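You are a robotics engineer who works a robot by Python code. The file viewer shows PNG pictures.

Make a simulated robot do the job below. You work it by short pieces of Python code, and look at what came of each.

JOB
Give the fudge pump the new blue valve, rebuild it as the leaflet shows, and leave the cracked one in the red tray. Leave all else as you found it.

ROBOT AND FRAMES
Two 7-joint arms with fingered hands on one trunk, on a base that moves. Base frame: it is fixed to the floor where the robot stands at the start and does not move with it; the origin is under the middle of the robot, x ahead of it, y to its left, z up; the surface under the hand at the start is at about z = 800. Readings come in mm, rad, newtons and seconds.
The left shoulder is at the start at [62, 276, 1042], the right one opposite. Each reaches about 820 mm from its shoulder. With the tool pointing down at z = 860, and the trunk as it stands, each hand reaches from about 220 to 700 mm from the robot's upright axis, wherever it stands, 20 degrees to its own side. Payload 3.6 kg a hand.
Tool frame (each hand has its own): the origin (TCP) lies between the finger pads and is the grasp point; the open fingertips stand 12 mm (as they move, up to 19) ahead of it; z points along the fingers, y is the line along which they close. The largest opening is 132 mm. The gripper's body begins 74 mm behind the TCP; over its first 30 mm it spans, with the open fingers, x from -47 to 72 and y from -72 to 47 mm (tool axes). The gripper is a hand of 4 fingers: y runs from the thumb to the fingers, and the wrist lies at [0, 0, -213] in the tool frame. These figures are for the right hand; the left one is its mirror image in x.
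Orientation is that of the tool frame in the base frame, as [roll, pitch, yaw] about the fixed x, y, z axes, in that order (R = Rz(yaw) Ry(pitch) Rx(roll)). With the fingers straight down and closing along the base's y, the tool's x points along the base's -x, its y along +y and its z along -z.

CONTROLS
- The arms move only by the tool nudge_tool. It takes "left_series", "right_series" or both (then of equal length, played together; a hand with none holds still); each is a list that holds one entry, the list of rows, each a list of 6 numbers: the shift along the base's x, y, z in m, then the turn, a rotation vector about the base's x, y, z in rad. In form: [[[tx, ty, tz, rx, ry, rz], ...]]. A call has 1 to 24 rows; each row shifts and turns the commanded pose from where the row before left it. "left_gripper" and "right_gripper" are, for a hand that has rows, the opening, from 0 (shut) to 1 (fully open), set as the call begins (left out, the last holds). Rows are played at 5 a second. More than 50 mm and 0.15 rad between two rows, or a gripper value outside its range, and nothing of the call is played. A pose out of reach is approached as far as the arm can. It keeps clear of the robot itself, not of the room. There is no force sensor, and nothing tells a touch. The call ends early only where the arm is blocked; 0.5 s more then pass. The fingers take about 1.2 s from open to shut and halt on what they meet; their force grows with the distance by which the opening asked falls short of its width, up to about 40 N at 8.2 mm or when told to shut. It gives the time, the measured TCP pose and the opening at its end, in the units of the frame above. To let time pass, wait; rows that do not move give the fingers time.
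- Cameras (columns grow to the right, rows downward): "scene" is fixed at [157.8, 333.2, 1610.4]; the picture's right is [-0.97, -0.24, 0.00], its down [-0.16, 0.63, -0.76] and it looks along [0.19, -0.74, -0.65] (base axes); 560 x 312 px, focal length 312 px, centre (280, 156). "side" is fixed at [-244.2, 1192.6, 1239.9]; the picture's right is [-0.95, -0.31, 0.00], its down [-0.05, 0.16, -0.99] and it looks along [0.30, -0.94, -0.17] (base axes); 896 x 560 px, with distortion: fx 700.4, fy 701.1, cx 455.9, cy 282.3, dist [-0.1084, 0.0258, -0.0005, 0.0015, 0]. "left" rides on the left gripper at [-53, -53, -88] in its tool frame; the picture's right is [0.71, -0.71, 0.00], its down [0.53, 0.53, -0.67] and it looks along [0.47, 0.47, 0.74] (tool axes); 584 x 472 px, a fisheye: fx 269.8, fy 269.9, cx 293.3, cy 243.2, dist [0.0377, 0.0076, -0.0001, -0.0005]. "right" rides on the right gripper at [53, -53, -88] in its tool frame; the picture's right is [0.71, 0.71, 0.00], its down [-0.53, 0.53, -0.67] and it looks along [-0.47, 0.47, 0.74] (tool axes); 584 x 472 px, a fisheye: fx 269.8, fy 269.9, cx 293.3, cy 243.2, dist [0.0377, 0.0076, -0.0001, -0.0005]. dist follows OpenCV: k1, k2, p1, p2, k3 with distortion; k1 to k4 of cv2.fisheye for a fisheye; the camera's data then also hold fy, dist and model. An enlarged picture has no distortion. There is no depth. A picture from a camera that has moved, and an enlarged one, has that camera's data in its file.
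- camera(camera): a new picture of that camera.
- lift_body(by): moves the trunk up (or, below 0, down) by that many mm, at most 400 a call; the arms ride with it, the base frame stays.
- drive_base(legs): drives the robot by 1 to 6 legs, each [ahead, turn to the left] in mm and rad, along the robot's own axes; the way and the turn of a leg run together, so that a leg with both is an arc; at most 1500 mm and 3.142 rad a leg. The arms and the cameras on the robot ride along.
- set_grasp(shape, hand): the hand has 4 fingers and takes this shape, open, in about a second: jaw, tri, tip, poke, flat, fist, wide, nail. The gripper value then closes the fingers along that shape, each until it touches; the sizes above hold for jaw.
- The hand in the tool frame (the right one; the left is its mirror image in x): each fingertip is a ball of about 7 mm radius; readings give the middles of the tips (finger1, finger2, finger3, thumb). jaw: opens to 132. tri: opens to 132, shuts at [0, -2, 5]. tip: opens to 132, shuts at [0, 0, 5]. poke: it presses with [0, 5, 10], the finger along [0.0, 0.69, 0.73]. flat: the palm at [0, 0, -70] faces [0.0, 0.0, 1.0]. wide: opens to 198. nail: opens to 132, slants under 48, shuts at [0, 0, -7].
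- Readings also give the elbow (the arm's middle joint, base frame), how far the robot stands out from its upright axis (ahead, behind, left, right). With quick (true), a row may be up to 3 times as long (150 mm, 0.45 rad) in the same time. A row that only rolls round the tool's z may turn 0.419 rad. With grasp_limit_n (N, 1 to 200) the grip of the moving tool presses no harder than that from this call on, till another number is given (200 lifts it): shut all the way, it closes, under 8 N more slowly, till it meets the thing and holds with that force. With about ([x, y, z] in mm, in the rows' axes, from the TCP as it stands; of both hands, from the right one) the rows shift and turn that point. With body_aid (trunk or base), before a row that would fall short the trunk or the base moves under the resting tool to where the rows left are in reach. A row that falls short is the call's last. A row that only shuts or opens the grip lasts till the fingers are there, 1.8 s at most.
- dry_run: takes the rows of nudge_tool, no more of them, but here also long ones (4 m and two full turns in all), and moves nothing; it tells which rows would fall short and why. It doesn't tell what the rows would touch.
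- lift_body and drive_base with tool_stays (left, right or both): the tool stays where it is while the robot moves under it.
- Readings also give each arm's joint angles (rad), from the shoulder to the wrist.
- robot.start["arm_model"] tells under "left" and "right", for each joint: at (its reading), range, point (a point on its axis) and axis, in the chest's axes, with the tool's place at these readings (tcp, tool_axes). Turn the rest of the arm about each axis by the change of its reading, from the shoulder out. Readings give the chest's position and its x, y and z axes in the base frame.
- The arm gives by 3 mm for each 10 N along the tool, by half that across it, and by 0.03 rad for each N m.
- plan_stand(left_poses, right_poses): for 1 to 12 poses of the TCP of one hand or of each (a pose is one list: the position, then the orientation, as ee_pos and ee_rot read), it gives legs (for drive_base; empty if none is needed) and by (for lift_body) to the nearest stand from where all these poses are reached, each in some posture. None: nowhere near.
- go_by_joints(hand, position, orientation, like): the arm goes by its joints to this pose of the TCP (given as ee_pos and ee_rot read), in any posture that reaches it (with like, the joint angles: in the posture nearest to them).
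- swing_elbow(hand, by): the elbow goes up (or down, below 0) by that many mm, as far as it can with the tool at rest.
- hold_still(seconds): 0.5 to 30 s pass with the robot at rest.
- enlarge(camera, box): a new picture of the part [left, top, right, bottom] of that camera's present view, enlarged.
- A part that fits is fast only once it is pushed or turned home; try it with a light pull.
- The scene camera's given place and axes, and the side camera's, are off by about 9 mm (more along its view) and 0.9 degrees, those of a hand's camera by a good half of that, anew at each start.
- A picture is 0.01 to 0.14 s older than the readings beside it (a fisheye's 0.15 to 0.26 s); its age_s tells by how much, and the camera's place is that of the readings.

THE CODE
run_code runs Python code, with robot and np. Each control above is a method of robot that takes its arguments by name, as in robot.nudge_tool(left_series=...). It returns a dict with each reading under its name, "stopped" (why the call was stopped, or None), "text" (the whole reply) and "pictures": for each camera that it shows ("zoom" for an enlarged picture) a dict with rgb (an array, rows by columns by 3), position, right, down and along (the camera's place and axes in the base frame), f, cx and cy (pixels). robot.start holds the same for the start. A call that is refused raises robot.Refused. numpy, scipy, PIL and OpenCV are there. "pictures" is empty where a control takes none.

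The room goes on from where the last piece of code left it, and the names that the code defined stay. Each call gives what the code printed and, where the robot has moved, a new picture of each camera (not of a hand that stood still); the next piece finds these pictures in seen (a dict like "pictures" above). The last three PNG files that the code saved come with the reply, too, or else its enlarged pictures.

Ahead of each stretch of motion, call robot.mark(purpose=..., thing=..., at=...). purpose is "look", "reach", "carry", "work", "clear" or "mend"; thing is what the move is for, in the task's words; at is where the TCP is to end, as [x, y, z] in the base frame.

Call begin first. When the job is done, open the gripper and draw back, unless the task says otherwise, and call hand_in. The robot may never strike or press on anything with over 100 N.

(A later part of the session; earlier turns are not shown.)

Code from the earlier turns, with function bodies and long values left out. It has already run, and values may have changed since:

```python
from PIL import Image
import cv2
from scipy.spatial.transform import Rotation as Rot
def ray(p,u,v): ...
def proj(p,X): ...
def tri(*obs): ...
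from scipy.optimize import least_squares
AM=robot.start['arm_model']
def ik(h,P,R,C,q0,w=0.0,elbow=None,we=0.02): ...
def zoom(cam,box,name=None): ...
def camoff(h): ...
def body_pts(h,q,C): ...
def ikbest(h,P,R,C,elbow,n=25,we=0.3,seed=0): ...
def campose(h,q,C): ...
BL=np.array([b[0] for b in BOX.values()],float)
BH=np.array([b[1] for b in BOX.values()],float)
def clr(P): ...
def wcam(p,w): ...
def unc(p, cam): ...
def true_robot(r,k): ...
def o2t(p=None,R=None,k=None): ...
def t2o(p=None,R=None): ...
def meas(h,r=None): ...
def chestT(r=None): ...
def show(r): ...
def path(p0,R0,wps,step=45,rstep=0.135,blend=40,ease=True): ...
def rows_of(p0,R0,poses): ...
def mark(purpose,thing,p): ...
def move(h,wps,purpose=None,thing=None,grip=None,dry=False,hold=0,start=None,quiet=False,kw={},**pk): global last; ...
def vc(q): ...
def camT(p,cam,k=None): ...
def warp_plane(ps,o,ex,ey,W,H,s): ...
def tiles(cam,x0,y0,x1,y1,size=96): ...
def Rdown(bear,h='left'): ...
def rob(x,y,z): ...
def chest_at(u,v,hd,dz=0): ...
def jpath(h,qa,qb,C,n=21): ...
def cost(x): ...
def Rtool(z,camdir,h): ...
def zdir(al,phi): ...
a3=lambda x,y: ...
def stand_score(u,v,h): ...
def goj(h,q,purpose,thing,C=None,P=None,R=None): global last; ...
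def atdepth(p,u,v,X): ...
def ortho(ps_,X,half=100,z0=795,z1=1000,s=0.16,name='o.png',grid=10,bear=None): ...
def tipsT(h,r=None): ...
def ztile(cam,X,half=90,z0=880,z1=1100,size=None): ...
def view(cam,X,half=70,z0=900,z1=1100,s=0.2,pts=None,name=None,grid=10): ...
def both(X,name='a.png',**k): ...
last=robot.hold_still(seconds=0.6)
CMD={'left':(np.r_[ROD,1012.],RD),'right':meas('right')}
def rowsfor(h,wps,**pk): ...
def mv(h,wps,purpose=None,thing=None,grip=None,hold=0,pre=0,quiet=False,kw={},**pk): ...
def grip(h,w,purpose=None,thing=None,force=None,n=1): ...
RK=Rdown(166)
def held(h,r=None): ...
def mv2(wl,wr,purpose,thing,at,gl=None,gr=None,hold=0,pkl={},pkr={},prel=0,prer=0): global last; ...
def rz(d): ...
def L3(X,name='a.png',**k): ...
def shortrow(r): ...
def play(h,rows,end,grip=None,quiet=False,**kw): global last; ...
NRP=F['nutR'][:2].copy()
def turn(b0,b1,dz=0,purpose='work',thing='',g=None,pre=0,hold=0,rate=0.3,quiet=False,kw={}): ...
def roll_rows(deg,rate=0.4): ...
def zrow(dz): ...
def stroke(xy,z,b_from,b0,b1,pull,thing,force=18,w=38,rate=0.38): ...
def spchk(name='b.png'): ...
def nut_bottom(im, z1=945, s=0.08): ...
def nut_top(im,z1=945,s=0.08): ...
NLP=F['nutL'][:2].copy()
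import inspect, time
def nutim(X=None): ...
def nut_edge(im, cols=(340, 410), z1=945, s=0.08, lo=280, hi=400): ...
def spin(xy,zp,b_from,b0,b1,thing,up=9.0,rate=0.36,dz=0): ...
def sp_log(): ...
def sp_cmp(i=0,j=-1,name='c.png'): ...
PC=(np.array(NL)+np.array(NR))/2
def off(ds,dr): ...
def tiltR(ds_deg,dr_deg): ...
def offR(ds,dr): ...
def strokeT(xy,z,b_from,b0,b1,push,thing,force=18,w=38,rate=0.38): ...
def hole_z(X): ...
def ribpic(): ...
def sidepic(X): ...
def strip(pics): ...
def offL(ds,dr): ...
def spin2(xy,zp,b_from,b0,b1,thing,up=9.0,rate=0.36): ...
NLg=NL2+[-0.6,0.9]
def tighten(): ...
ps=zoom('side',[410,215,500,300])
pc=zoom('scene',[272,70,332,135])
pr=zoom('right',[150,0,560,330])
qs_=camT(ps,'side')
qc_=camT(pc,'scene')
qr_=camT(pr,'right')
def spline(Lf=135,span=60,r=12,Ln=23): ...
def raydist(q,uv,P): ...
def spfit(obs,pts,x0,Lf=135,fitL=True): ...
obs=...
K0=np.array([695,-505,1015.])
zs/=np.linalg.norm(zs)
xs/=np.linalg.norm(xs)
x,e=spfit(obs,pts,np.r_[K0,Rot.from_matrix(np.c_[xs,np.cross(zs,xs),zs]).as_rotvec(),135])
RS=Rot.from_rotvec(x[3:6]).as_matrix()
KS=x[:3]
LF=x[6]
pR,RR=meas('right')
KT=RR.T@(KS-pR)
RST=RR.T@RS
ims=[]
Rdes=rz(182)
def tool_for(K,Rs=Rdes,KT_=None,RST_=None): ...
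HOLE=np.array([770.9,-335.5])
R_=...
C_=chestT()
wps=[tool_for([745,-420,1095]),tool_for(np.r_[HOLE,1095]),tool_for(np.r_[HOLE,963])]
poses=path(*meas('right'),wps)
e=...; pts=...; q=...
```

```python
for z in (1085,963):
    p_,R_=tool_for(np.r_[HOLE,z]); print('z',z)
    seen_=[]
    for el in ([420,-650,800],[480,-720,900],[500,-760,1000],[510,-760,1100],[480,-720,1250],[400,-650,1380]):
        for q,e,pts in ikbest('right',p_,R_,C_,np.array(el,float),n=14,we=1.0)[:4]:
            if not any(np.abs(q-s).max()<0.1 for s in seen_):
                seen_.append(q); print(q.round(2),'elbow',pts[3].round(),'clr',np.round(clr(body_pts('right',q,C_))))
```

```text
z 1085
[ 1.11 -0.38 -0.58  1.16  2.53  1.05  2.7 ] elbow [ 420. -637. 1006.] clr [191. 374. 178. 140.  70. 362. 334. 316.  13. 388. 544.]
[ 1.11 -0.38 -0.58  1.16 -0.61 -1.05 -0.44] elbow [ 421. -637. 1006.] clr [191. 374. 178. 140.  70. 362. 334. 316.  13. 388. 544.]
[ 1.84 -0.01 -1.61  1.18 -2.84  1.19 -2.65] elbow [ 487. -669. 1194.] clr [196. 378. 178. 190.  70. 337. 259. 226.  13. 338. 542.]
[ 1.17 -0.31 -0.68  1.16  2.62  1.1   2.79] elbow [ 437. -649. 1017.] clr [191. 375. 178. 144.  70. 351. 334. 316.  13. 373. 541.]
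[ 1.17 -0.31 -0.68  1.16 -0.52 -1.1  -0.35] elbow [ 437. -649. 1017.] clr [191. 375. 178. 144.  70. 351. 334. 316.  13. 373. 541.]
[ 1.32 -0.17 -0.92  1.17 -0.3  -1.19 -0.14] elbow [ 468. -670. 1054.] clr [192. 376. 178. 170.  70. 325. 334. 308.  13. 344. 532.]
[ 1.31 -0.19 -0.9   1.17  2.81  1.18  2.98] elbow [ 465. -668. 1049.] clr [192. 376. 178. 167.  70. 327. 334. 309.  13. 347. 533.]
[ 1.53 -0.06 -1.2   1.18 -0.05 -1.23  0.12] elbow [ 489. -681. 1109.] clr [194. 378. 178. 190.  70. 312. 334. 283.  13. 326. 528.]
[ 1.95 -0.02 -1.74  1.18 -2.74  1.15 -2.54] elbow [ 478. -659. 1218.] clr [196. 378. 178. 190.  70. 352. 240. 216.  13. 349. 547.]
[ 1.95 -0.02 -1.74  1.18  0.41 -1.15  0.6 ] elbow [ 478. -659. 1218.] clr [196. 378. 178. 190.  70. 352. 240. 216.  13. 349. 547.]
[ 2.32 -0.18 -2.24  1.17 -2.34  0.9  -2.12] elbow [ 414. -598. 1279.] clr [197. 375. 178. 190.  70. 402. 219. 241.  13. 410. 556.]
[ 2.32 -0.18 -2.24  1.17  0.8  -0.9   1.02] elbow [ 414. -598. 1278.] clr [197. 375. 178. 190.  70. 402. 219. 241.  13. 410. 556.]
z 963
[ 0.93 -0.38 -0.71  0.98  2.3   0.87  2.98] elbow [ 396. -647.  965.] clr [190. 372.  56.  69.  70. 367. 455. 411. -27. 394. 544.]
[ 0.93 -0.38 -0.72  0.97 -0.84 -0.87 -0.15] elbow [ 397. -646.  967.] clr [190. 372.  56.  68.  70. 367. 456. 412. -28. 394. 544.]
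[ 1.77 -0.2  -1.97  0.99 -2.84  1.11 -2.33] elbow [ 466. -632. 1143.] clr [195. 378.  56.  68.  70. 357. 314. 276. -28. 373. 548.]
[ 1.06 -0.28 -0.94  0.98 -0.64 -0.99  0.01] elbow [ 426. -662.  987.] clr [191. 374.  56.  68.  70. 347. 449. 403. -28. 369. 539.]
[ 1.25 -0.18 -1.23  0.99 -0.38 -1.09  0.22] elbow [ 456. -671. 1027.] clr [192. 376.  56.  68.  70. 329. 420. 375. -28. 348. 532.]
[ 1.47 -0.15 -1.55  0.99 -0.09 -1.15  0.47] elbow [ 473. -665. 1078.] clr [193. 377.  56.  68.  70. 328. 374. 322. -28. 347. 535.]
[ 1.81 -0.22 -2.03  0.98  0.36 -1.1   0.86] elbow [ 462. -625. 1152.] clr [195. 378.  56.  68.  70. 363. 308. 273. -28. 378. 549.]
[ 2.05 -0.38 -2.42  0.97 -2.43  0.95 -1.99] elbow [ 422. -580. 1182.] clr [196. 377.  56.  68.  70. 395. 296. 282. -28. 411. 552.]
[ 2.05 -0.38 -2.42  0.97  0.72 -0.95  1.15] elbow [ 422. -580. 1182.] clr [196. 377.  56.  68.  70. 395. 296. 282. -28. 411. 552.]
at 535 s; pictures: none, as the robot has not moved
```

```python
r_=robot.camera(camera='right'); pf=r_['pictures']['right']; Image.fromarray(pf['rgb']).save('a.png')
qf=camT(pf,'right'); print(proj(qf,np.array([KS+RS@[0,0,-LF],KS+RS@[0,0,-LF-10],KS+RS@[0,0,-LF+30]])))
print(BL,BH)
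q0=np.array(last['right_joint angles']); SPL=spline(LF)[::30]@RST.T+KT
def sweep(qa,qb,n=25,verbose=False):
    out=[]
    for t in np.linspace(0,1,n):
        q=qa+t*(qb-qa); _,_,p,R=campose('right',q,C_); S=SPL@R.T+p; bp=np.vstack([body_pts('right',q,C_),np.c_[S,np.full(len(S),6)]])
        out.append(clr(bp))
        if verbose and round(t*(n-1))%2==0: print(round(t,2),p.round(),'z',R[:,2].round(2),'foot',S[0].round(),'cam',(p+R@camoff('right')).round())
    return np.min(out,0)
for K in ([770,-336,1110],[740,-420,1110],[740,-520,1110],[740,-620,1110],[760,-720,1110]):
    p_,R_=tool_for(K); q,e,pts=ik('right',p_,R_,C_,np.array([1.1,0.1,-0.7,1.6,-0.3,-1.2,-0.1]),w=0.2)
    c,dev,sink,tr=jpath('right',q0,q,C_); print(K,q.round(2),round(e,1),'dev',round(dev),'sink',round(sink),sweep(q0,q).round(),'max v',tr[:,1].max().round())
```

```text
[[476.977 -41.206]
 [486.712 -52.985]
 [444.206  -0.825]]
[[ -480. -1900.     0.]
 [ -250. -1070.   880.]
 [  200.  -390.   770.]
 [  515. -1660.     0.]
 [  848. -3000.     0.]
 [  600. -1660.   790.]
 [  590.  -700.  1505.]
 [  700.  -640.  1395.]
 [  695.  -390.   800.]
 [  640. -1500.   790.]
 [  570. -1660.   790.]] [[  155. -1065.  2000.]
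 [ -190. -1010.  1320.]
 [  850.   650.   825.]
 [  850.  -390.   820.]
 [  900.  3000.  3000.]
 [  850. -1045.  1070.]
 [  850.  1500.  1540.]
 [  850.  -590.  1520.]
 [  850.  -205.   990.]
 [  850. -1045.  1225.]
 [  850. -1290.  1040.]]
[770, -336, 1110] [ 1.33 -0.19 -0.84  1.18 -0.31 -1.2  -0.22] 0.0 dev 239 sink 0 [190. 374.  71.  68.  59. 219. 166. 228.  -6. 239. 444.] max v -272.0
[740, -420, 1110] [ 1.17  0.03 -0.87  1.66 -0.26 -1.39 -0.31] 0.0 dev 261 sink 0 [190. 374.  75.  68.  82. 219. 149. 170.   4. 239. 444.] max v -317.0
[740, -520, 1110] [ 1.04  0.3  -0.81  1.96 -0.15 -1.4  -0.37] 0.0 dev 286 sink 0 [190. 374.  79.  68.  80. 175. 145. 102.  57. 197. 397.] max v -355.0
[740, -620, 1110] [ 0.91  0.58 -0.7   2.16  0.   -1.31 -0.39] 0.0 dev 279 sink 0 [182. 372.  85.  68.  76. 120. 149.  77.  64. 152. 312.] max v -392.0
[760, -720, 1110] [ 0.8   0.89 -0.57  2.18  0.2  -1.06 -0.38] 0.0 dev 229 sink 1 [145. 370.  92.  66.  56. 115. 172.  77.  67. 151. 251.] max v -432.0
at 535 s; pictures: a.png
```

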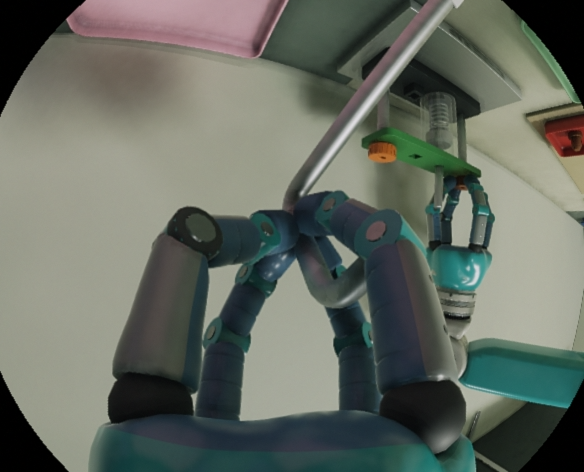

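```python
WL=np.array([640.,-40.,1000.])
ql,e,ptsl=ik('left',WL,Rdown(150),C_,np.array(last['left_joint angles']),w=0.2); LB=body_pts('left',ql,C_); print(ql.round(2),e,ptsl[3].round())
def allpts(q):
    _,_,p,R=campose('right',q,C_); S=SPL@R.T+p
    return np.vstack([body_pts('right',q,C_),np.c_[S,np.full(len(S),6)]]),p,R
def dist2(A,B): return (np.linalg.norm(A[:,None,:3]-B[None,:,:3],axis=2)-A[:,None,3]-B[None,:,3]).min()
def evalpath(qa,qb,n=15):
    cl=[];dl=[];tr=[]
    for t in np.linspace(0,1,n):
        bp,p,R=allpts(qa+t*(qb-qa)); cl.append(clr(bp)); dl.append(dist2(bp,LB)); tr.append(p)
    tr=np.array(tr); a,b=tr[0],tr[-1]; d=(b-a)/np.linalg.norm(b-a); s=np.clip((tr-a)@d,0,np.linalg.norm(b-a))
    return np.min(cl,0),min(dl),np.linalg.norm(tr-a-s[:,None]*d,axis=1).max(),min(a[2],b[2])-tr[:,2].min(),tr
pF,RF=tool_for([760,-345,1115])
for qm in ([1.15,0.15,-0.75,1.7,-0.7,-0.55,0.3],[1.1,0.25,-0.8,1.8,-0.6,-0.6,0.2],[1.15,0.25,-0.8,1.6,-0.5,-0.65,0.1],[1.1,0.3,-0.8,1.6,-0.9,-0.5,0.5],[1.2,0.3,-0.9,1.5,-0.5,-0.6,0.15],[1.15,0.35,-0.8,1.5,-0.3,-0.6,-0.1]):
    qm=np.array(qm); cl,dl,dev,sink,tr=evalpath(q0,qm); bp,p,R=allpts(qm)
    print(qm,'TCP',p.round(),'z',R[:,2].round(2),'leg up',(R@RST[:,2]).round(2),'to final deg',round(np.degrees(Rot.from_matrix(RF@R.T).magnitude())),'dev',round(dev),'sink',round(sink),'left',round(dl),cl.round())
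```

```text
[ 1.33  1.48 -1.23  1.48  1.75 -1.57 -1.01] 0.005112789282620902 [ 357.   18. 1209.]
[ 1.15  0.15 -0.75  1.7  -0.7  -0.55  0.3 ] TCP [ 674. -408. 1280.] z [0.59 0.59 0.55] leg up [-0.28 -0.61  0.74] to final deg 53 dev 183 sink 0 left 146 [190. 374.  78.  68. 101. 219. 139. 139.  53. 237. 444.]
[ 1.1   0.25 -0.8   1.8  -0.6  -0.6   0.2 ] TCP [ 675. -430. 1245.] z [0.63 0.61 0.48] leg up [-0.29 -0.53  0.8 ] to final deg 48 dev 189 sink 0 left 169 [190. 374.  77.  67. 101. 189. 160. 139.  56. 209. 415.]
[ 1.15  0.25 -0.8   1.6  -0.5  -0.65  0.1 ] TCP [ 755. -446. 1209.] z [0.78 0.53 0.34] leg up [-0.29 -0.38  0.88] to final deg 35 dev 216 sink 0 left 161 [190. 374.  73.  66.  21. 190. 178. 148.  49. 209. 418.]
[ 1.1  0.3 -0.8  1.6 -0.9 -0.5  0.5] TCP [ 744. -465. 1224.] z [0.66 0.55 0.51] leg up [-0.37 -0.5   0.78] to final deg 46 dev 184 sink 1 left 173 [190. 374.  70.  65.  23. 175. 197. 127.  39. 196. 400.]
[ 1.2   0.3  -0.9   1.5  -0.5  -0.6   0.15] TCP [ 781. -444. 1176.] z [0.78 0.56 0.28] leg up [-0.29 -0.27  0.92] to final deg 31 dev 214 sink 3 left 159 [190. 374.  66.  62.  -5. 179. 213. 181.  37. 198. 408.]
[ 1.15  0.35 -0.8   1.5  -0.3  -0.6  -0.1 ] TCP [ 816. -496. 1164.] z [0.85 0.5  0.19] leg up [-0.25 -0.19  0.95] to final deg 24 dev 216 sink 4 left 178 [190. 374.  70.  61. -12. 162. 204. 150.  39. 183. 388.]
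at 535 s; pictures: none, as the robot has not moved
```

```python
from scipy.optimize import minimize
def ocost(qm,ret=False):
    cl,dl,dev,sink,tr=evalpath(q0,qm,n=9); bp,p,R=allpts(qm)
    L1=np.linalg.norm(np.diff(tr,axis=0),axis=1).sum(); L2=np.linalg.norm(p-pF); ang=np.degrees(Rot.from_matrix(RF@R.T).magnitude())
    pen=10*max(0,55-cl.min())+10*max(0,70-cl[4])+5*max(0,90-dl)+10*max(0,dev-165)+10*max(0,sink-30)+1500*max(0,qm[5]+0.55)+500*max(0,-1.0-qm[4])
    if ret: return dict(q=qm.round(2),TCP=p.round(),z=R[:,2].round(2),ang=round(ang),L1=round(L1),L2=round(L2),dev=round(dev),sink=round(sink),left=round(dl),cl=cl.round())
    return L1+L2+3*ang+pen
t0=time.time(); res=[]
for s in ([1.15,0.15,-0.75,1.7,-0.7,-0.55,0.3],[1.4,0.3,-1.3,1.7,-0.6,-0.6,0.6]):
    r=minimize(ocost,np.array(s),method='Nelder-Mead',options=dict(maxfev=900,xatol=0.01,fatol=1,initial_simplex=np.array(s)+np.vstack([np.zeros(7),0.2*np.eye(7)]))); res.append(r.x); print(round(r.fun),ocost(r.x,True),time.time()-t0)
```

```text
762 {'q': array([ 0.97,  0.22, -1.02,  1.8 , -0.63, -0.55,  0.47]), 'TCP': array([ 629., -376., 1109.]), 'z': array([0.58, 0.76, 0.29]), 'ang': 51, 'L1': 500, 'L2': 108, 'dev': 146, 'sink': 9, 'left': 147, 'cl': array([190., 373.,  55.,  57., 106., 202., 271., 228.,  55., 224., 420.])} 3.2938952445983887
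749 {'q': array([ 1.05,  0.32, -1.1 ,  1.78, -0.68, -0.55,  0.77]), 'TCP': array([ 643., -389., 1101.]), 'z': array([0.57, 0.78, 0.27]), 'ang': 55, 'L1': 476, 'L2': 99, 'dev': 150, 'sink': 8, 'left': 156, 'cl': array([190., 374.,  54.,  57., 106., 174., 283., 228.,  54., 196., 395.])} 6.973654508590698
at 535 s; pictures: none, as the robot has not moved
```

```python
grip('left',38,'clear','left nut',n=1)
mv('left',[(np.r_[NLg,975],Rdown(71)),(np.r_[745,-215,1000],Rdown(85)),(WL,RK)],'clear','left nut',hold=1)
print(nut_edge(nutim(),lo=260),hole_z(NLP),hole_z(NRP))
L3(PC+[1.2,1.3],z0=815,z1=980,s=0.22,half=85,name='a.png')
C_=chestT(); q0=np.array(last['right_joint angles']); LB=body_pts('left',np.array(last['left_joint angles']),C_)
qm=res[1]; print(ocost(qm,True)); _=sweep(q0,qm,n=17,verbose=True)
```

```text
left cmd [ 765.1 -245.5  935.6] meas-cmd [ 1.  -1.1 -1.3] rot [-0.002  0.002 -0.001] open 38.3 tips [[-24.8, -0.5, 5.7], [0.9, 25.7, 5.0], [26.2, 0.3, 4.4], [0.5, -25.7, 4.9]] q [ 1.43  0.78 -1.23  0.99  1.57 -1.56 -2.18] t 536.7
left cmd [ 640.  -40. 1000.] meas-cmd [ 0.7 -0.4 -1.4] rot [ 0.003 -0.003 -0.001] open 38.3 tips [[-24.8, -0.5, 5.7], [0.9, 25.7, 5.0], [26.2, 0.3, 4.4], [0.5, -25.7, 4.9]] q [ 1.32  1.48 -1.2   1.48  1.74 -1.58 -0.72] t 540.4
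917.31 930.13 930.25
{'q': array([ 1.05,  0.32, -1.1 ,  1.78, -0.68, -0.55,  0.77]), 'TCP': array([ 642., -387., 1099.]), 'z': array([0.57, 0.78, 0.27]), 'ang': 55, 'L1': 476, 'L2': 100, 'dev': 151, 'sink': 9, 'left': 163, 'cl': array([192., 374.,  54.,  58., 107., 176., 282., 228.,  53., 198., 396.])}
0.0 [ 675. -510. 1027.] z [ 0.71  0.24 -0.67] foot [ 604. -468.  896.] cam [ 569. -556. 1030.]
0.12 [ 638. -439. 1019.] z [ 0.54  0.55 -0.64] foot [ 559. -434.  884.] cam [ 566. -529. 1018.]
0.25 [ 585. -385. 1024.] z [ 0.29  0.79 -0.55] foot [ 515. -396.  885.] cam [ 556. -496. 1010.]
0.38 [ 534. -352. 1047.] z [ 0.05  0.93 -0.37] foot [ 475. -355.  903.] cam [ 540. -461. 1010.]
0.5 [ 503. -337. 1082.] z [-0.09  0.99 -0.13] foot [ 447. -314.  939.] cam [ 527. -432. 1021.]
0.62 [ 502. -337. 1119.] z [-0.1   0.99  0.12] foot [ 446. -278.  985.] cam [ 526. -413. 1036.]
0.75 [ 532. -345. 1141.] z [0.05 0.95 0.31] foot [ 482. -256. 1024.] cam [ 544. -407. 1045.]
0.88 [ 584. -362. 1137.] z [0.29 0.88 0.37] foot [ 552. -253. 1030.] cam [ 575. -416. 1036.]
1.0 [ 642. -387. 1099.] z [0.57 0.78 0.27] foot [ 632. -280.  986.] cam [ 608. -442. 1003.]
at 540 s; pictures: scene, left, side, a.png
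```

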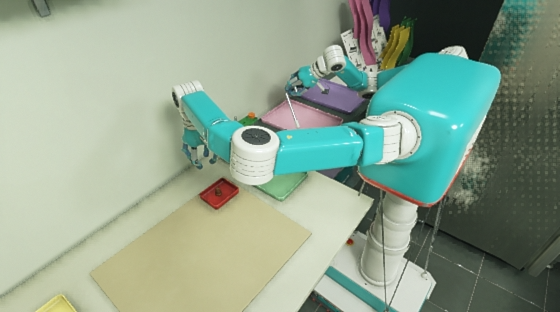

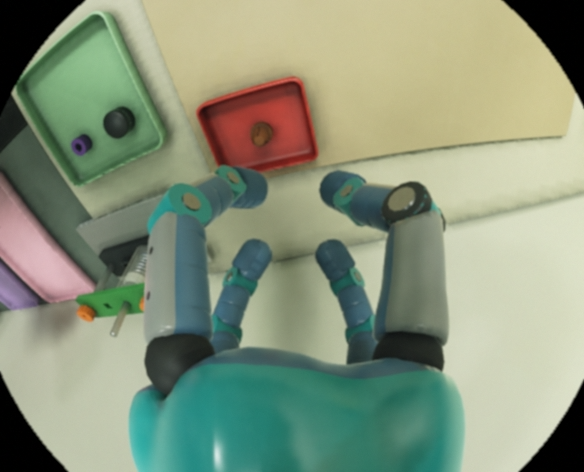

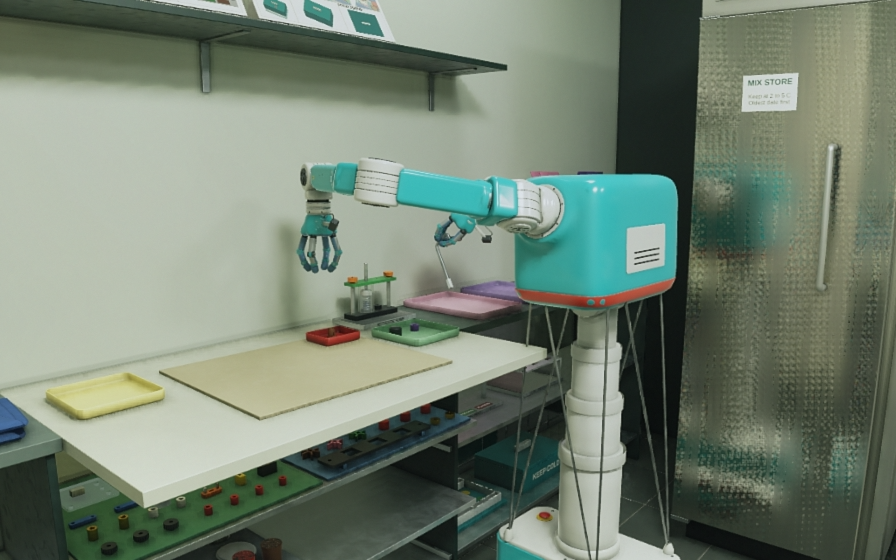

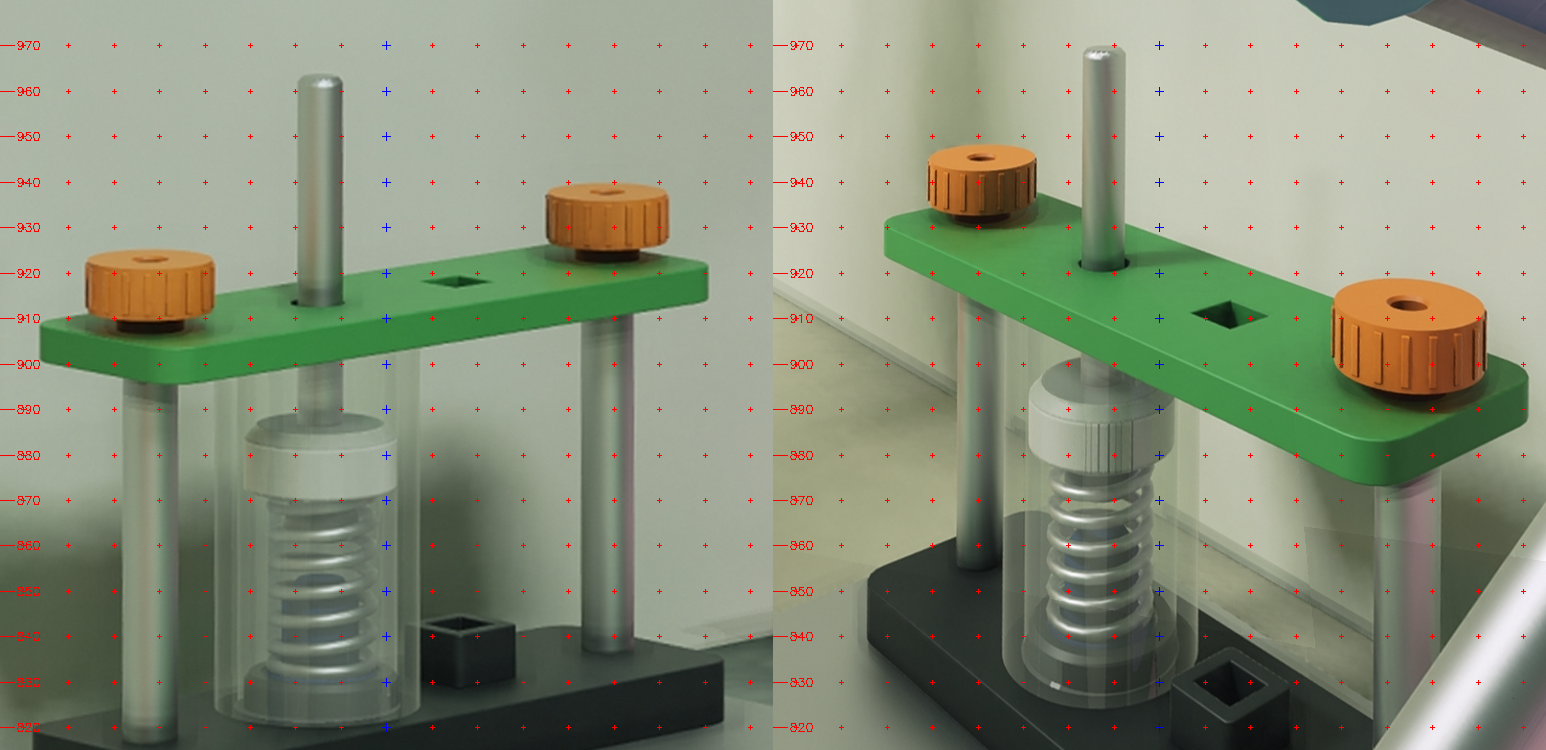

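```python
goj('right',qm,'carry','spout',C=C_)
CMD['right']=meas('right'); show(last); sp_log(); sp_cmp(-2,-1)
```

```text
Traceback (most recent call last):
  File "code174", line 1, in <module>
    goj('right',qm,'carry','spout',C=C_)
    ~~~^^^^^^^^^^^^^^^^^^^^^^^^^^^^^^^^^
  File "code31", line 8, in goj
    last=robot.go_by_joints(hand=h,position=[float(x) for x in po],orientation=[float(x) for x in Rot.from_matrix(Ro).as_euler('xyz')],like=[float(x) for x in q])
Refused: it found no way there; nothing moved
at 540 s; pictures: scene, side
```

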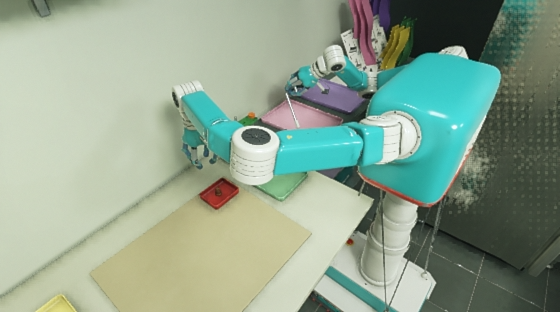

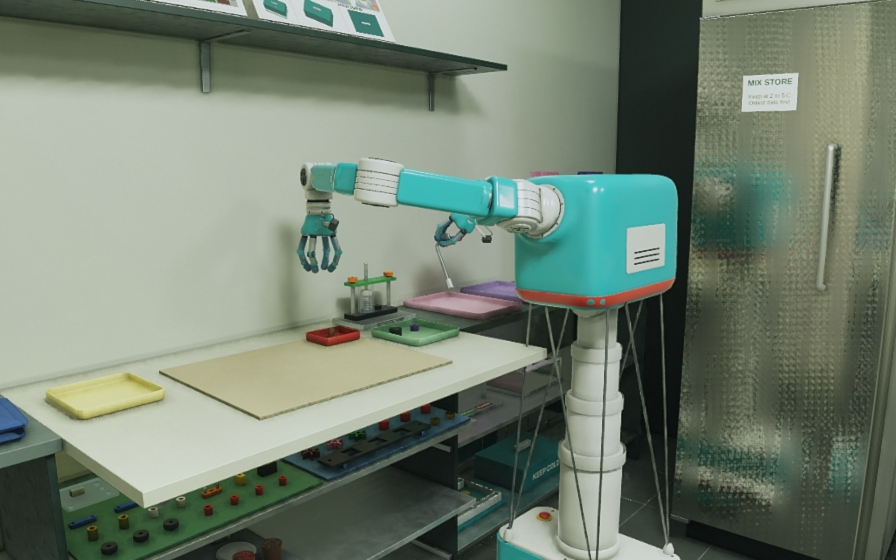

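```python
def jposes(qa,qb,n,C):
    p0,R0=meas('right'); _,_,pa,Ra=campose('right',qa,C); dp=p0-pa; dR=Ra.T@R0; out=[]
    for t in np.linspace(0,1,n+1)[1:]:
        _,_,p,R=campose('right',qa+t*(qb-qa),C); out.append((p+dp,R@dR))
    return out
PS=jposes(q0,qm,18,C_); rows=rows_of(*meas('right'),PS)
print(np.round([[np.linalg.norm(r[:3])*1000,np.linalg.norm(r[3:])] for r in rows],2).T)
print(robot.dry_run(right_series=[rows])['text'])
rows2=rows+rows_of(*PS[-1],[(pF,RF)])
print(robot.dry_run(right_series=[rows2])['text'])
print(robot.dry_run(right_series=[rows[:9]])['text'])
```

```text
[[36.62 36.19 35.24 33.74 31.73 29.25 26.39 23.31 20.26 17.66 16.06 16.03 17.66 20.56 24.15 28.   31.84 35.47]
 [ 0.23  0.22  0.2   0.19  0.18  0.16  0.15  0.14  0.13  0.12  0.11  0.11  0.11  0.11  0.12  0.13  0.14  0.15]]
right hand would fall short: row 17 (row 17: the arm would meet the robot's body; short by 31.0 mm and 0.14 rad; another posture of the arm reaches the last pose; with body_aid the robot looks for a place from which the rows are in reach)
right fingertips at the last pose, as now bent (base frame): [[429.0, -600.0, 1088.0], [424.0, -601.0, 1103.0], [427.0, -613.0, 1098.0], [429.0, -613.0, 1091.0]]
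right hand would fall short: row 17, 19 (row 17: the arm would meet the robot's body; short by 31.0 mm and 0.14 rad; another posture of the arm reaches the last pose; with body_aid the robot looks for a place from which the rows are in reach)
right fingertips at the last pose, as now bent (base frame): [[528.0, -612.0, 1103.0], [530.0, -603.0, 1116.0], [525.0, -615.0, 1119.0], [523.0, -619.0, 1113.0]]
every row is in reach
right fingertips at the last pose, as now bent (base frame): [[316.0, -502.0, 1068.0], [312.0, -499.0, 1084.0], [323.0, -508.0, 1082.0], [324.0, -509.0, 1075.0]]
at 540 s; pictures: scene, side
```

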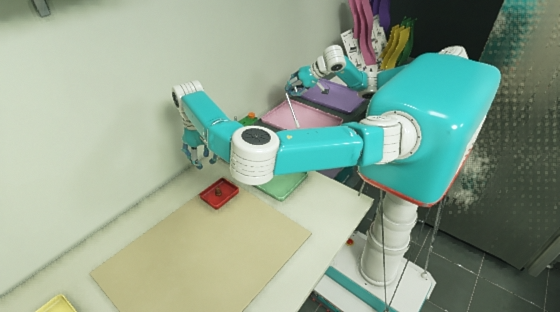

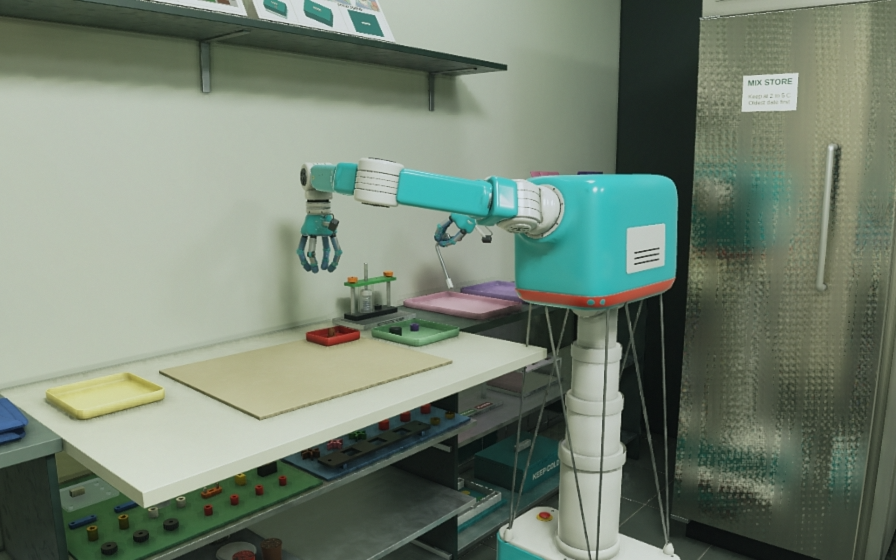

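```python
PSa=jposes(q0,q0+0.5*(qm-q0),12,C_); p0,R0=CMD['right']; p0,R0=meas('right'); rows=rows_of(p0,R0,PSa)
print(np.round([[np.linalg.norm(r[:3])*1000,np.linalg.norm(r[3:])] for r in rows],3).T)
if max(np.linalg.norm(r[3:]) for r in rows)>0.149:
    PSa=jposes(q0,q0+0.5*(qm-q0),15,C_); rows=rows_of(p0,R0,PSa)
print(robot.dry_run(right_series=[rows])['text'].split('\n')[0])
mark('carry','spout',PSa[-1][0]); play('right',rows+[[0.]*6],PSa[-1]); show(last); sp_log(); sp_cmp(-2,-1)
print('planned',(q0+0.5*(qm-q0)).round(2))
```

```text
[[27.503 27.33  26.94  26.327 25.488 24.426 23.156 21.698 20.087 18.373 16.625 14.945]
 [ 0.171  0.165  0.158  0.151  0.144  0.137  0.129  0.122  0.114  0.107  0.1    0.094]]
every row is in reach
right cmd [ 503.5 -337.7 1080.1] meas-cmd [-1.5 -0.7 -2.6] rot [-0.003  0.002 -0.002] open 15.0 tips [[11.2, 0.1, 5.2], [0.3, 12.2, 4.3], [-5.2, -1.0, 0.1], [0.3, -4.7, -0.1]] q [ 0.87  0.04 -0.68  1.82 -1.9   0.88  1.78] t 544.3
left TCP [641.1 -40.2 999.8] z [ 0.003  0.003 -1.   ] open 38.3 q [1.316, 1.473, -1.199, 1.477, 1.735, -1.58, -0.723] elbow [ 354.   21. 1208.]
right TCP [ 501.9 -338.4 1077.5] z [-0.087  0.987 -0.133] open 15.0 q [0.867, 0.038, -0.677, 1.817, -1.895, 0.885, 1.784] elbow [ 434. -767.  942.]
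robot (array([ 161.78 , -531.616]), np.float64(-0.3282213810163226)) chest z 1137.8 t 544.3 stopped None
right 15.0 [[11.2, 0.1, 5.2], [0.3, 12.2, 4.3], [-5.2, -1.0, 0.1], [0.3, -4.7, -0.1]]
spout pictures at 427.6 544.3
planned [ 1.05  0.23 -0.87  1.82 -1.77  0.61  1.89]
at 544 s; pictures: scene, right, side, c.png
```

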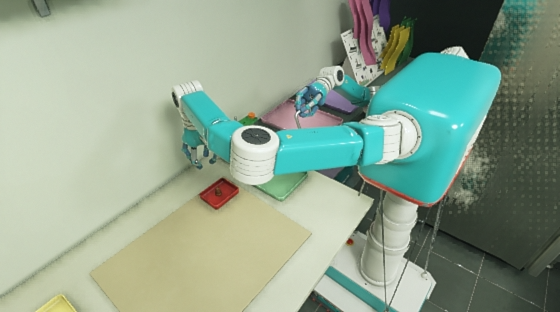

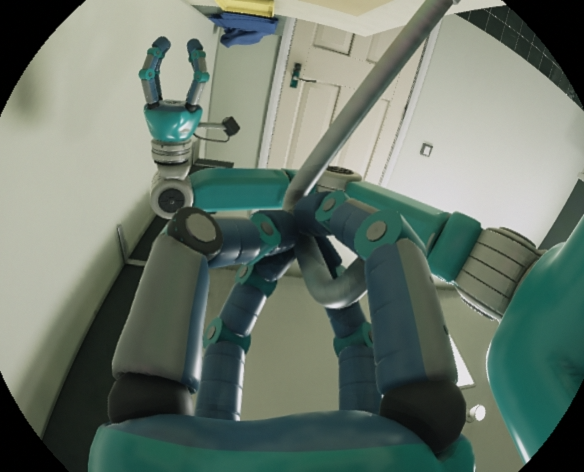

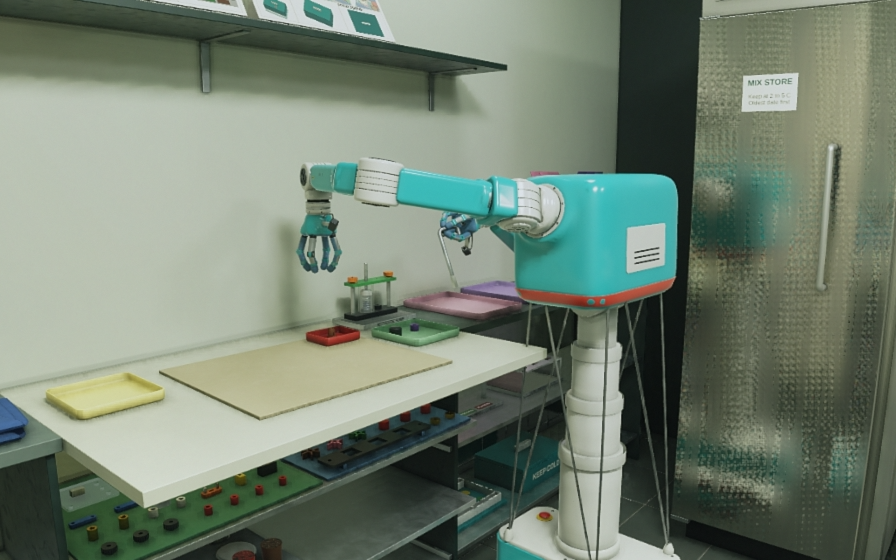

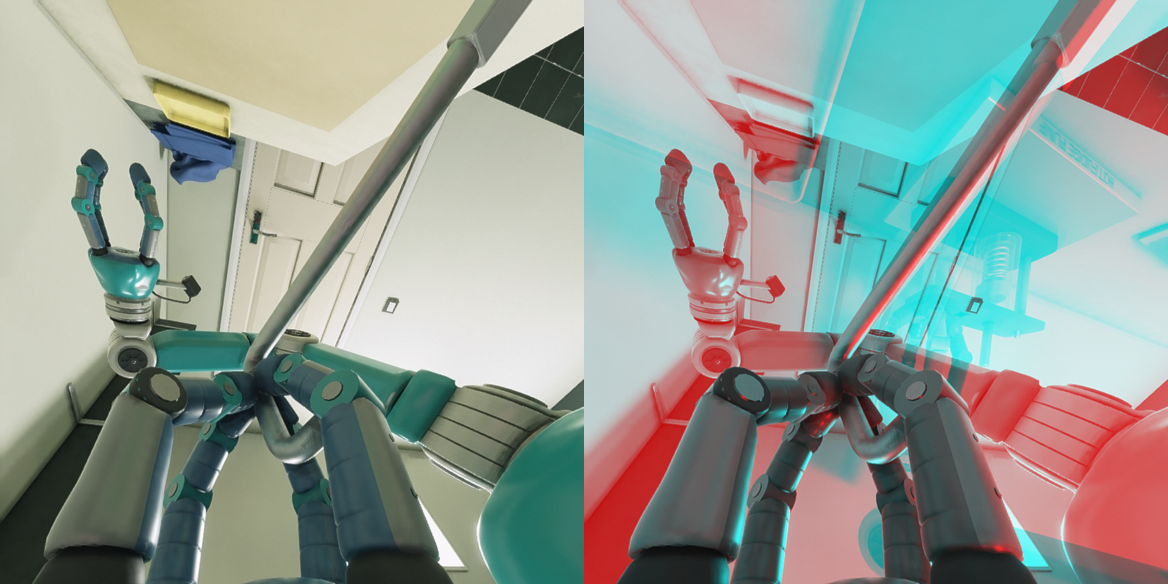

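```python
C_=chestT(); q1=np.array(last['right_joint angles'])
for K in ([760,-345,1115],[735,-350,1115],[715,-355,1115]):
    p_,R_=tool_for(K)
    for like in ([1.1,-0.1,-0.7,1.3,-0.5,-1.1,-0.2],[1.3,0.0,-1.0,1.3,-0.3,-1.2,0.0],[1.5,0.05,-1.3,1.3,0,-1.3,0.2]):
        q,e,pts=ik('right',p_,R_,C_,np.array(like),w=0.2); cl,dl,dev,sink,tr=evalpath(q1,q)
        print(K,q.round(2),round(e,1),'dev',round(dev),'sink',round(sink),'left',round(dl),cl.round())
cl,dl,dev,sink,tr=evalpath(q1,qm); print('qm dev',round(dev),'sink',round(sink),'left',round(dl),cl.round())
```

```text
[760, -345, 1115] [ 1.24 -0.24 -0.73  1.28 -0.4  -1.22 -0.36] 0.0 dev 158 sink 0 left 94 [191. 372. 105.  77.  65. 253. 183. 223.  -6. 275. 470.]
[760, -345, 1115] [ 1.41 -0.09 -0.96  1.29 -0.18 -1.29 -0.13] 0.0 dev 151 sink 0 left 77 [191. 372. 105.  77.  77. 253. 197. 259.  -6. 275. 470.]
[760, -345, 1115] [ 1.61  0.02 -1.23  1.29  0.06 -1.3   0.14] 0.0 dev 145 sink 0 left 61 [191. 372. 105.  77.  81. 253. 219. 258.  -6. 273. 470.]
[735, -350, 1115] [ 1.19 -0.23 -0.76  1.39 -0.41 -1.3  -0.39] 0.0 dev 163 sink 0 left 99 [191. 372. 105.  77.  85. 253. 179. 215.  -6. 275. 470.]
[735, -350, 1115] [ 1.38 -0.08 -0.98  1.4  -0.19 -1.38 -0.14] 0.0 dev 158 sink 0 left 84 [191. 372. 105.  77. 100. 253. 189. 249.  -6. 275. 470.]
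[735, -350, 1115] [ 1.6   0.04 -1.23  1.41  0.05 -1.4   0.14] 0.0 dev 154 sink 0 left 68 [191. 372. 105.  77. 106. 252. 208. 264.  -6. 272. 470.]
[715, -355, 1115] [ 1.15 -0.23 -0.78  1.48 -0.43 -1.37 -0.4 ] 0.0 dev 167 sink 0 left 103 [191. 372. 105.  77. 101. 253. 175. 210.  -6. 275. 470.]
[715, -355, 1115] [ 1.36 -0.07 -0.99  1.49 -0.2  -1.45 -0.14] 0.0 dev 164 sink 0 left 91 [191. 372. 105.  77. 118. 253. 183. 241.  -6. 275. 470.]
[715, -355, 1115] [ 1.59  0.05 -1.23  1.5   0.05 -1.47  0.15] 0.0 dev 161 sink 0 left 76 [191. 372. 105.  77. 126. 252. 200. 267.  -6. 272. 470.]
qm dev 69 sink 0 left 154 [191. 372. 105.  77. 139. 176. 284. 280.  53. 198. 397.]
at 544 s; pictures: none, as the robot has not moved
```

```python
p_,R_=tool_for([735,-350,1140])
q,e,pts=ik('right',p_,R_,C_,np.array([1.25,-0.05,-0.85,1.35,-0.3,-1.3,-0.25]),w=0.2); cl,dl,dev,sink,tr=evalpath(q1,q)
print(q.round(2),round(e,1),'dev',round(dev),'sink',round(sink),'left',round(dl),cl.round()); _=sweep(q1,q,n=17,verbose=True)
if cl[8]>10 and dl>60:
    goj('right',q,'carry','spout',C=C_,P=p_,R=R_)
    CMD['right']=meas('right'); show(last); sp_log(); sp_cmp(-2,-1)
```

```text
[ 1.33 -0.15 -0.83  1.4  -0.26 -1.37 -0.29] 0.0 dev 161 sink 0 left 94 [191. 372. 105.  77.  92. 253. 168. 220.  -6. 275. 470.]
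0.0 [ 502. -337. 1079.] z [-0.09  0.99 -0.13] foot [ 446. -314.  936.] cam [ 526. -432. 1018.]
0.12 [ 499. -321. 1148.] z [-0.11  0.98  0.15] foot [ 455. -257. 1012.] cam [ 531. -394. 1064.]
0.25 [ 513. -316. 1207.] z [-0.05  0.92  0.39] foot [ 482. -217. 1091.] cam [ 545. -369. 1109.]
0.38 [ 545. -319. 1250.] z [0.11 0.82 0.56] foot [ 533. -196. 1155.] cam [ 568. -357. 1144.]
0.5 [ 588. -323. 1271.] z [0.32 0.72 0.61] foot [ 601. -192. 1187.] cam [ 597. -355. 1160.]
0.62 [ 635. -328. 1267.] z [0.55 0.62 0.56] foot [ 672. -205. 1178.] cam [ 625. -362. 1157.]
0.75 [ 676. -333. 1239.] z [0.76 0.52 0.39] foot [ 728. -235. 1130.] cam [ 642. -375. 1137.]
0.88 [ 702. -341. 1194.] z [0.9  0.4  0.15] foot [ 751. -283. 1058.] cam [ 643. -396. 1111.]
1.0 [ 708. -356. 1141.] z [ 0.96  0.26 -0.13] foot [ 735. -350.  988.] cam [ 627. -420. 1090.]
at 544 s; pictures: none, as the robot has not moved
```

```python
goj('right',q,'carry','spout',C=C_,P=p_,R=R_)
CMD['right']=meas('right'); show(last); sp_log(); sp_cmp(-2,-1)
```

```text
right wanted q [ 1.33 -0.15 -0.83  1.4  -0.26 -1.37 -0.29] got [1.777, 0.094, -1.333, 1.414, 0.234, -1.381, 0.253] err [-0.7  0.1  0.5] stopped None t 550.7
left TCP [641.2 -40.3 999.7] z [ 0.003  0.003 -1.   ] open 38.3 q [1.321, 1.473, -1.204, 1.477, 1.737, -1.578, -0.724] elbow [ 354.   16. 1209.]
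right TCP [ 707.7 -355.5 1141.8] z [ 0.956  0.261 -0.133] open 15.0 q [1.777, 0.094, -1.333, 1.414, 0.234, -1.381, 0.253] elbow [ 500. -700. 1191.]
robot (array([ 161.78 , -531.616]), np.float64(-0.3282213810163226)) chest z 1137.4 t 550.7 stopped None
right 15.0 [[11.5, -0.1, 3.4], [0.3, 12.2, 4.3], [-5.2, -1.0, 0.1], [0.3, -4.7, -0.1]]
spout pictures at 544.3 550.7
at 551 s; pictures: scene, right, side, c.png
```

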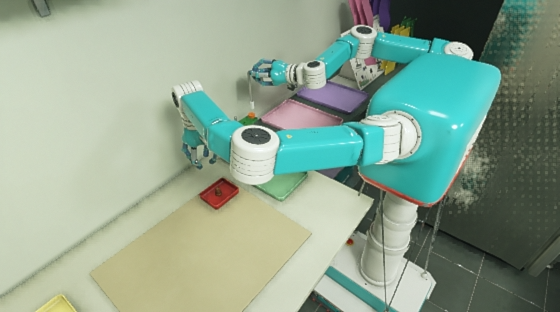

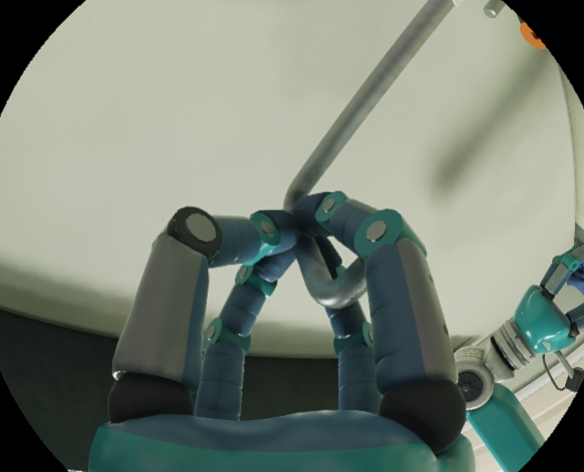

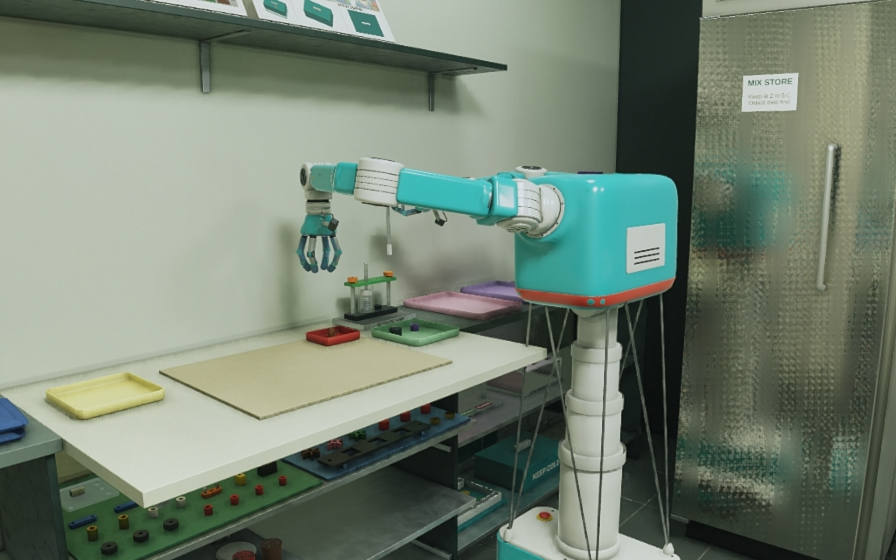

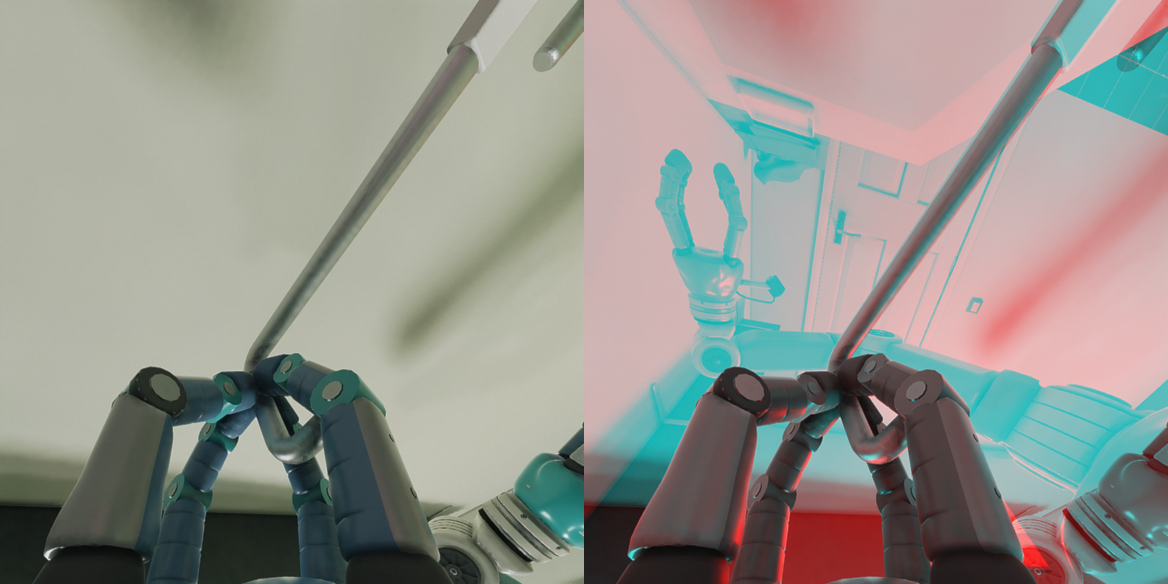

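```python
X=np.array([735.,-350.])
a=view('side',X,z0=970,z1=1160,s=0.2,half=45); b=view('right',X,z0=970,z1=1160,s=0.2,half=45); c=view('scene',X,z0=970,z1=1160,s=0.2,half=75)
Image.fromarray(np.hstack([a,b,c])).save('a.png')
a=view('side',X,z0=975,z1=1030,s=0.07,half=20); b=view('right',X,z0=975,z1=1030,s=0.07,half=20)
Image.fromarray(np.hstack([a,b])).save('b.png')
```

```text
at 551 s; pictures: a.png, b.png
```

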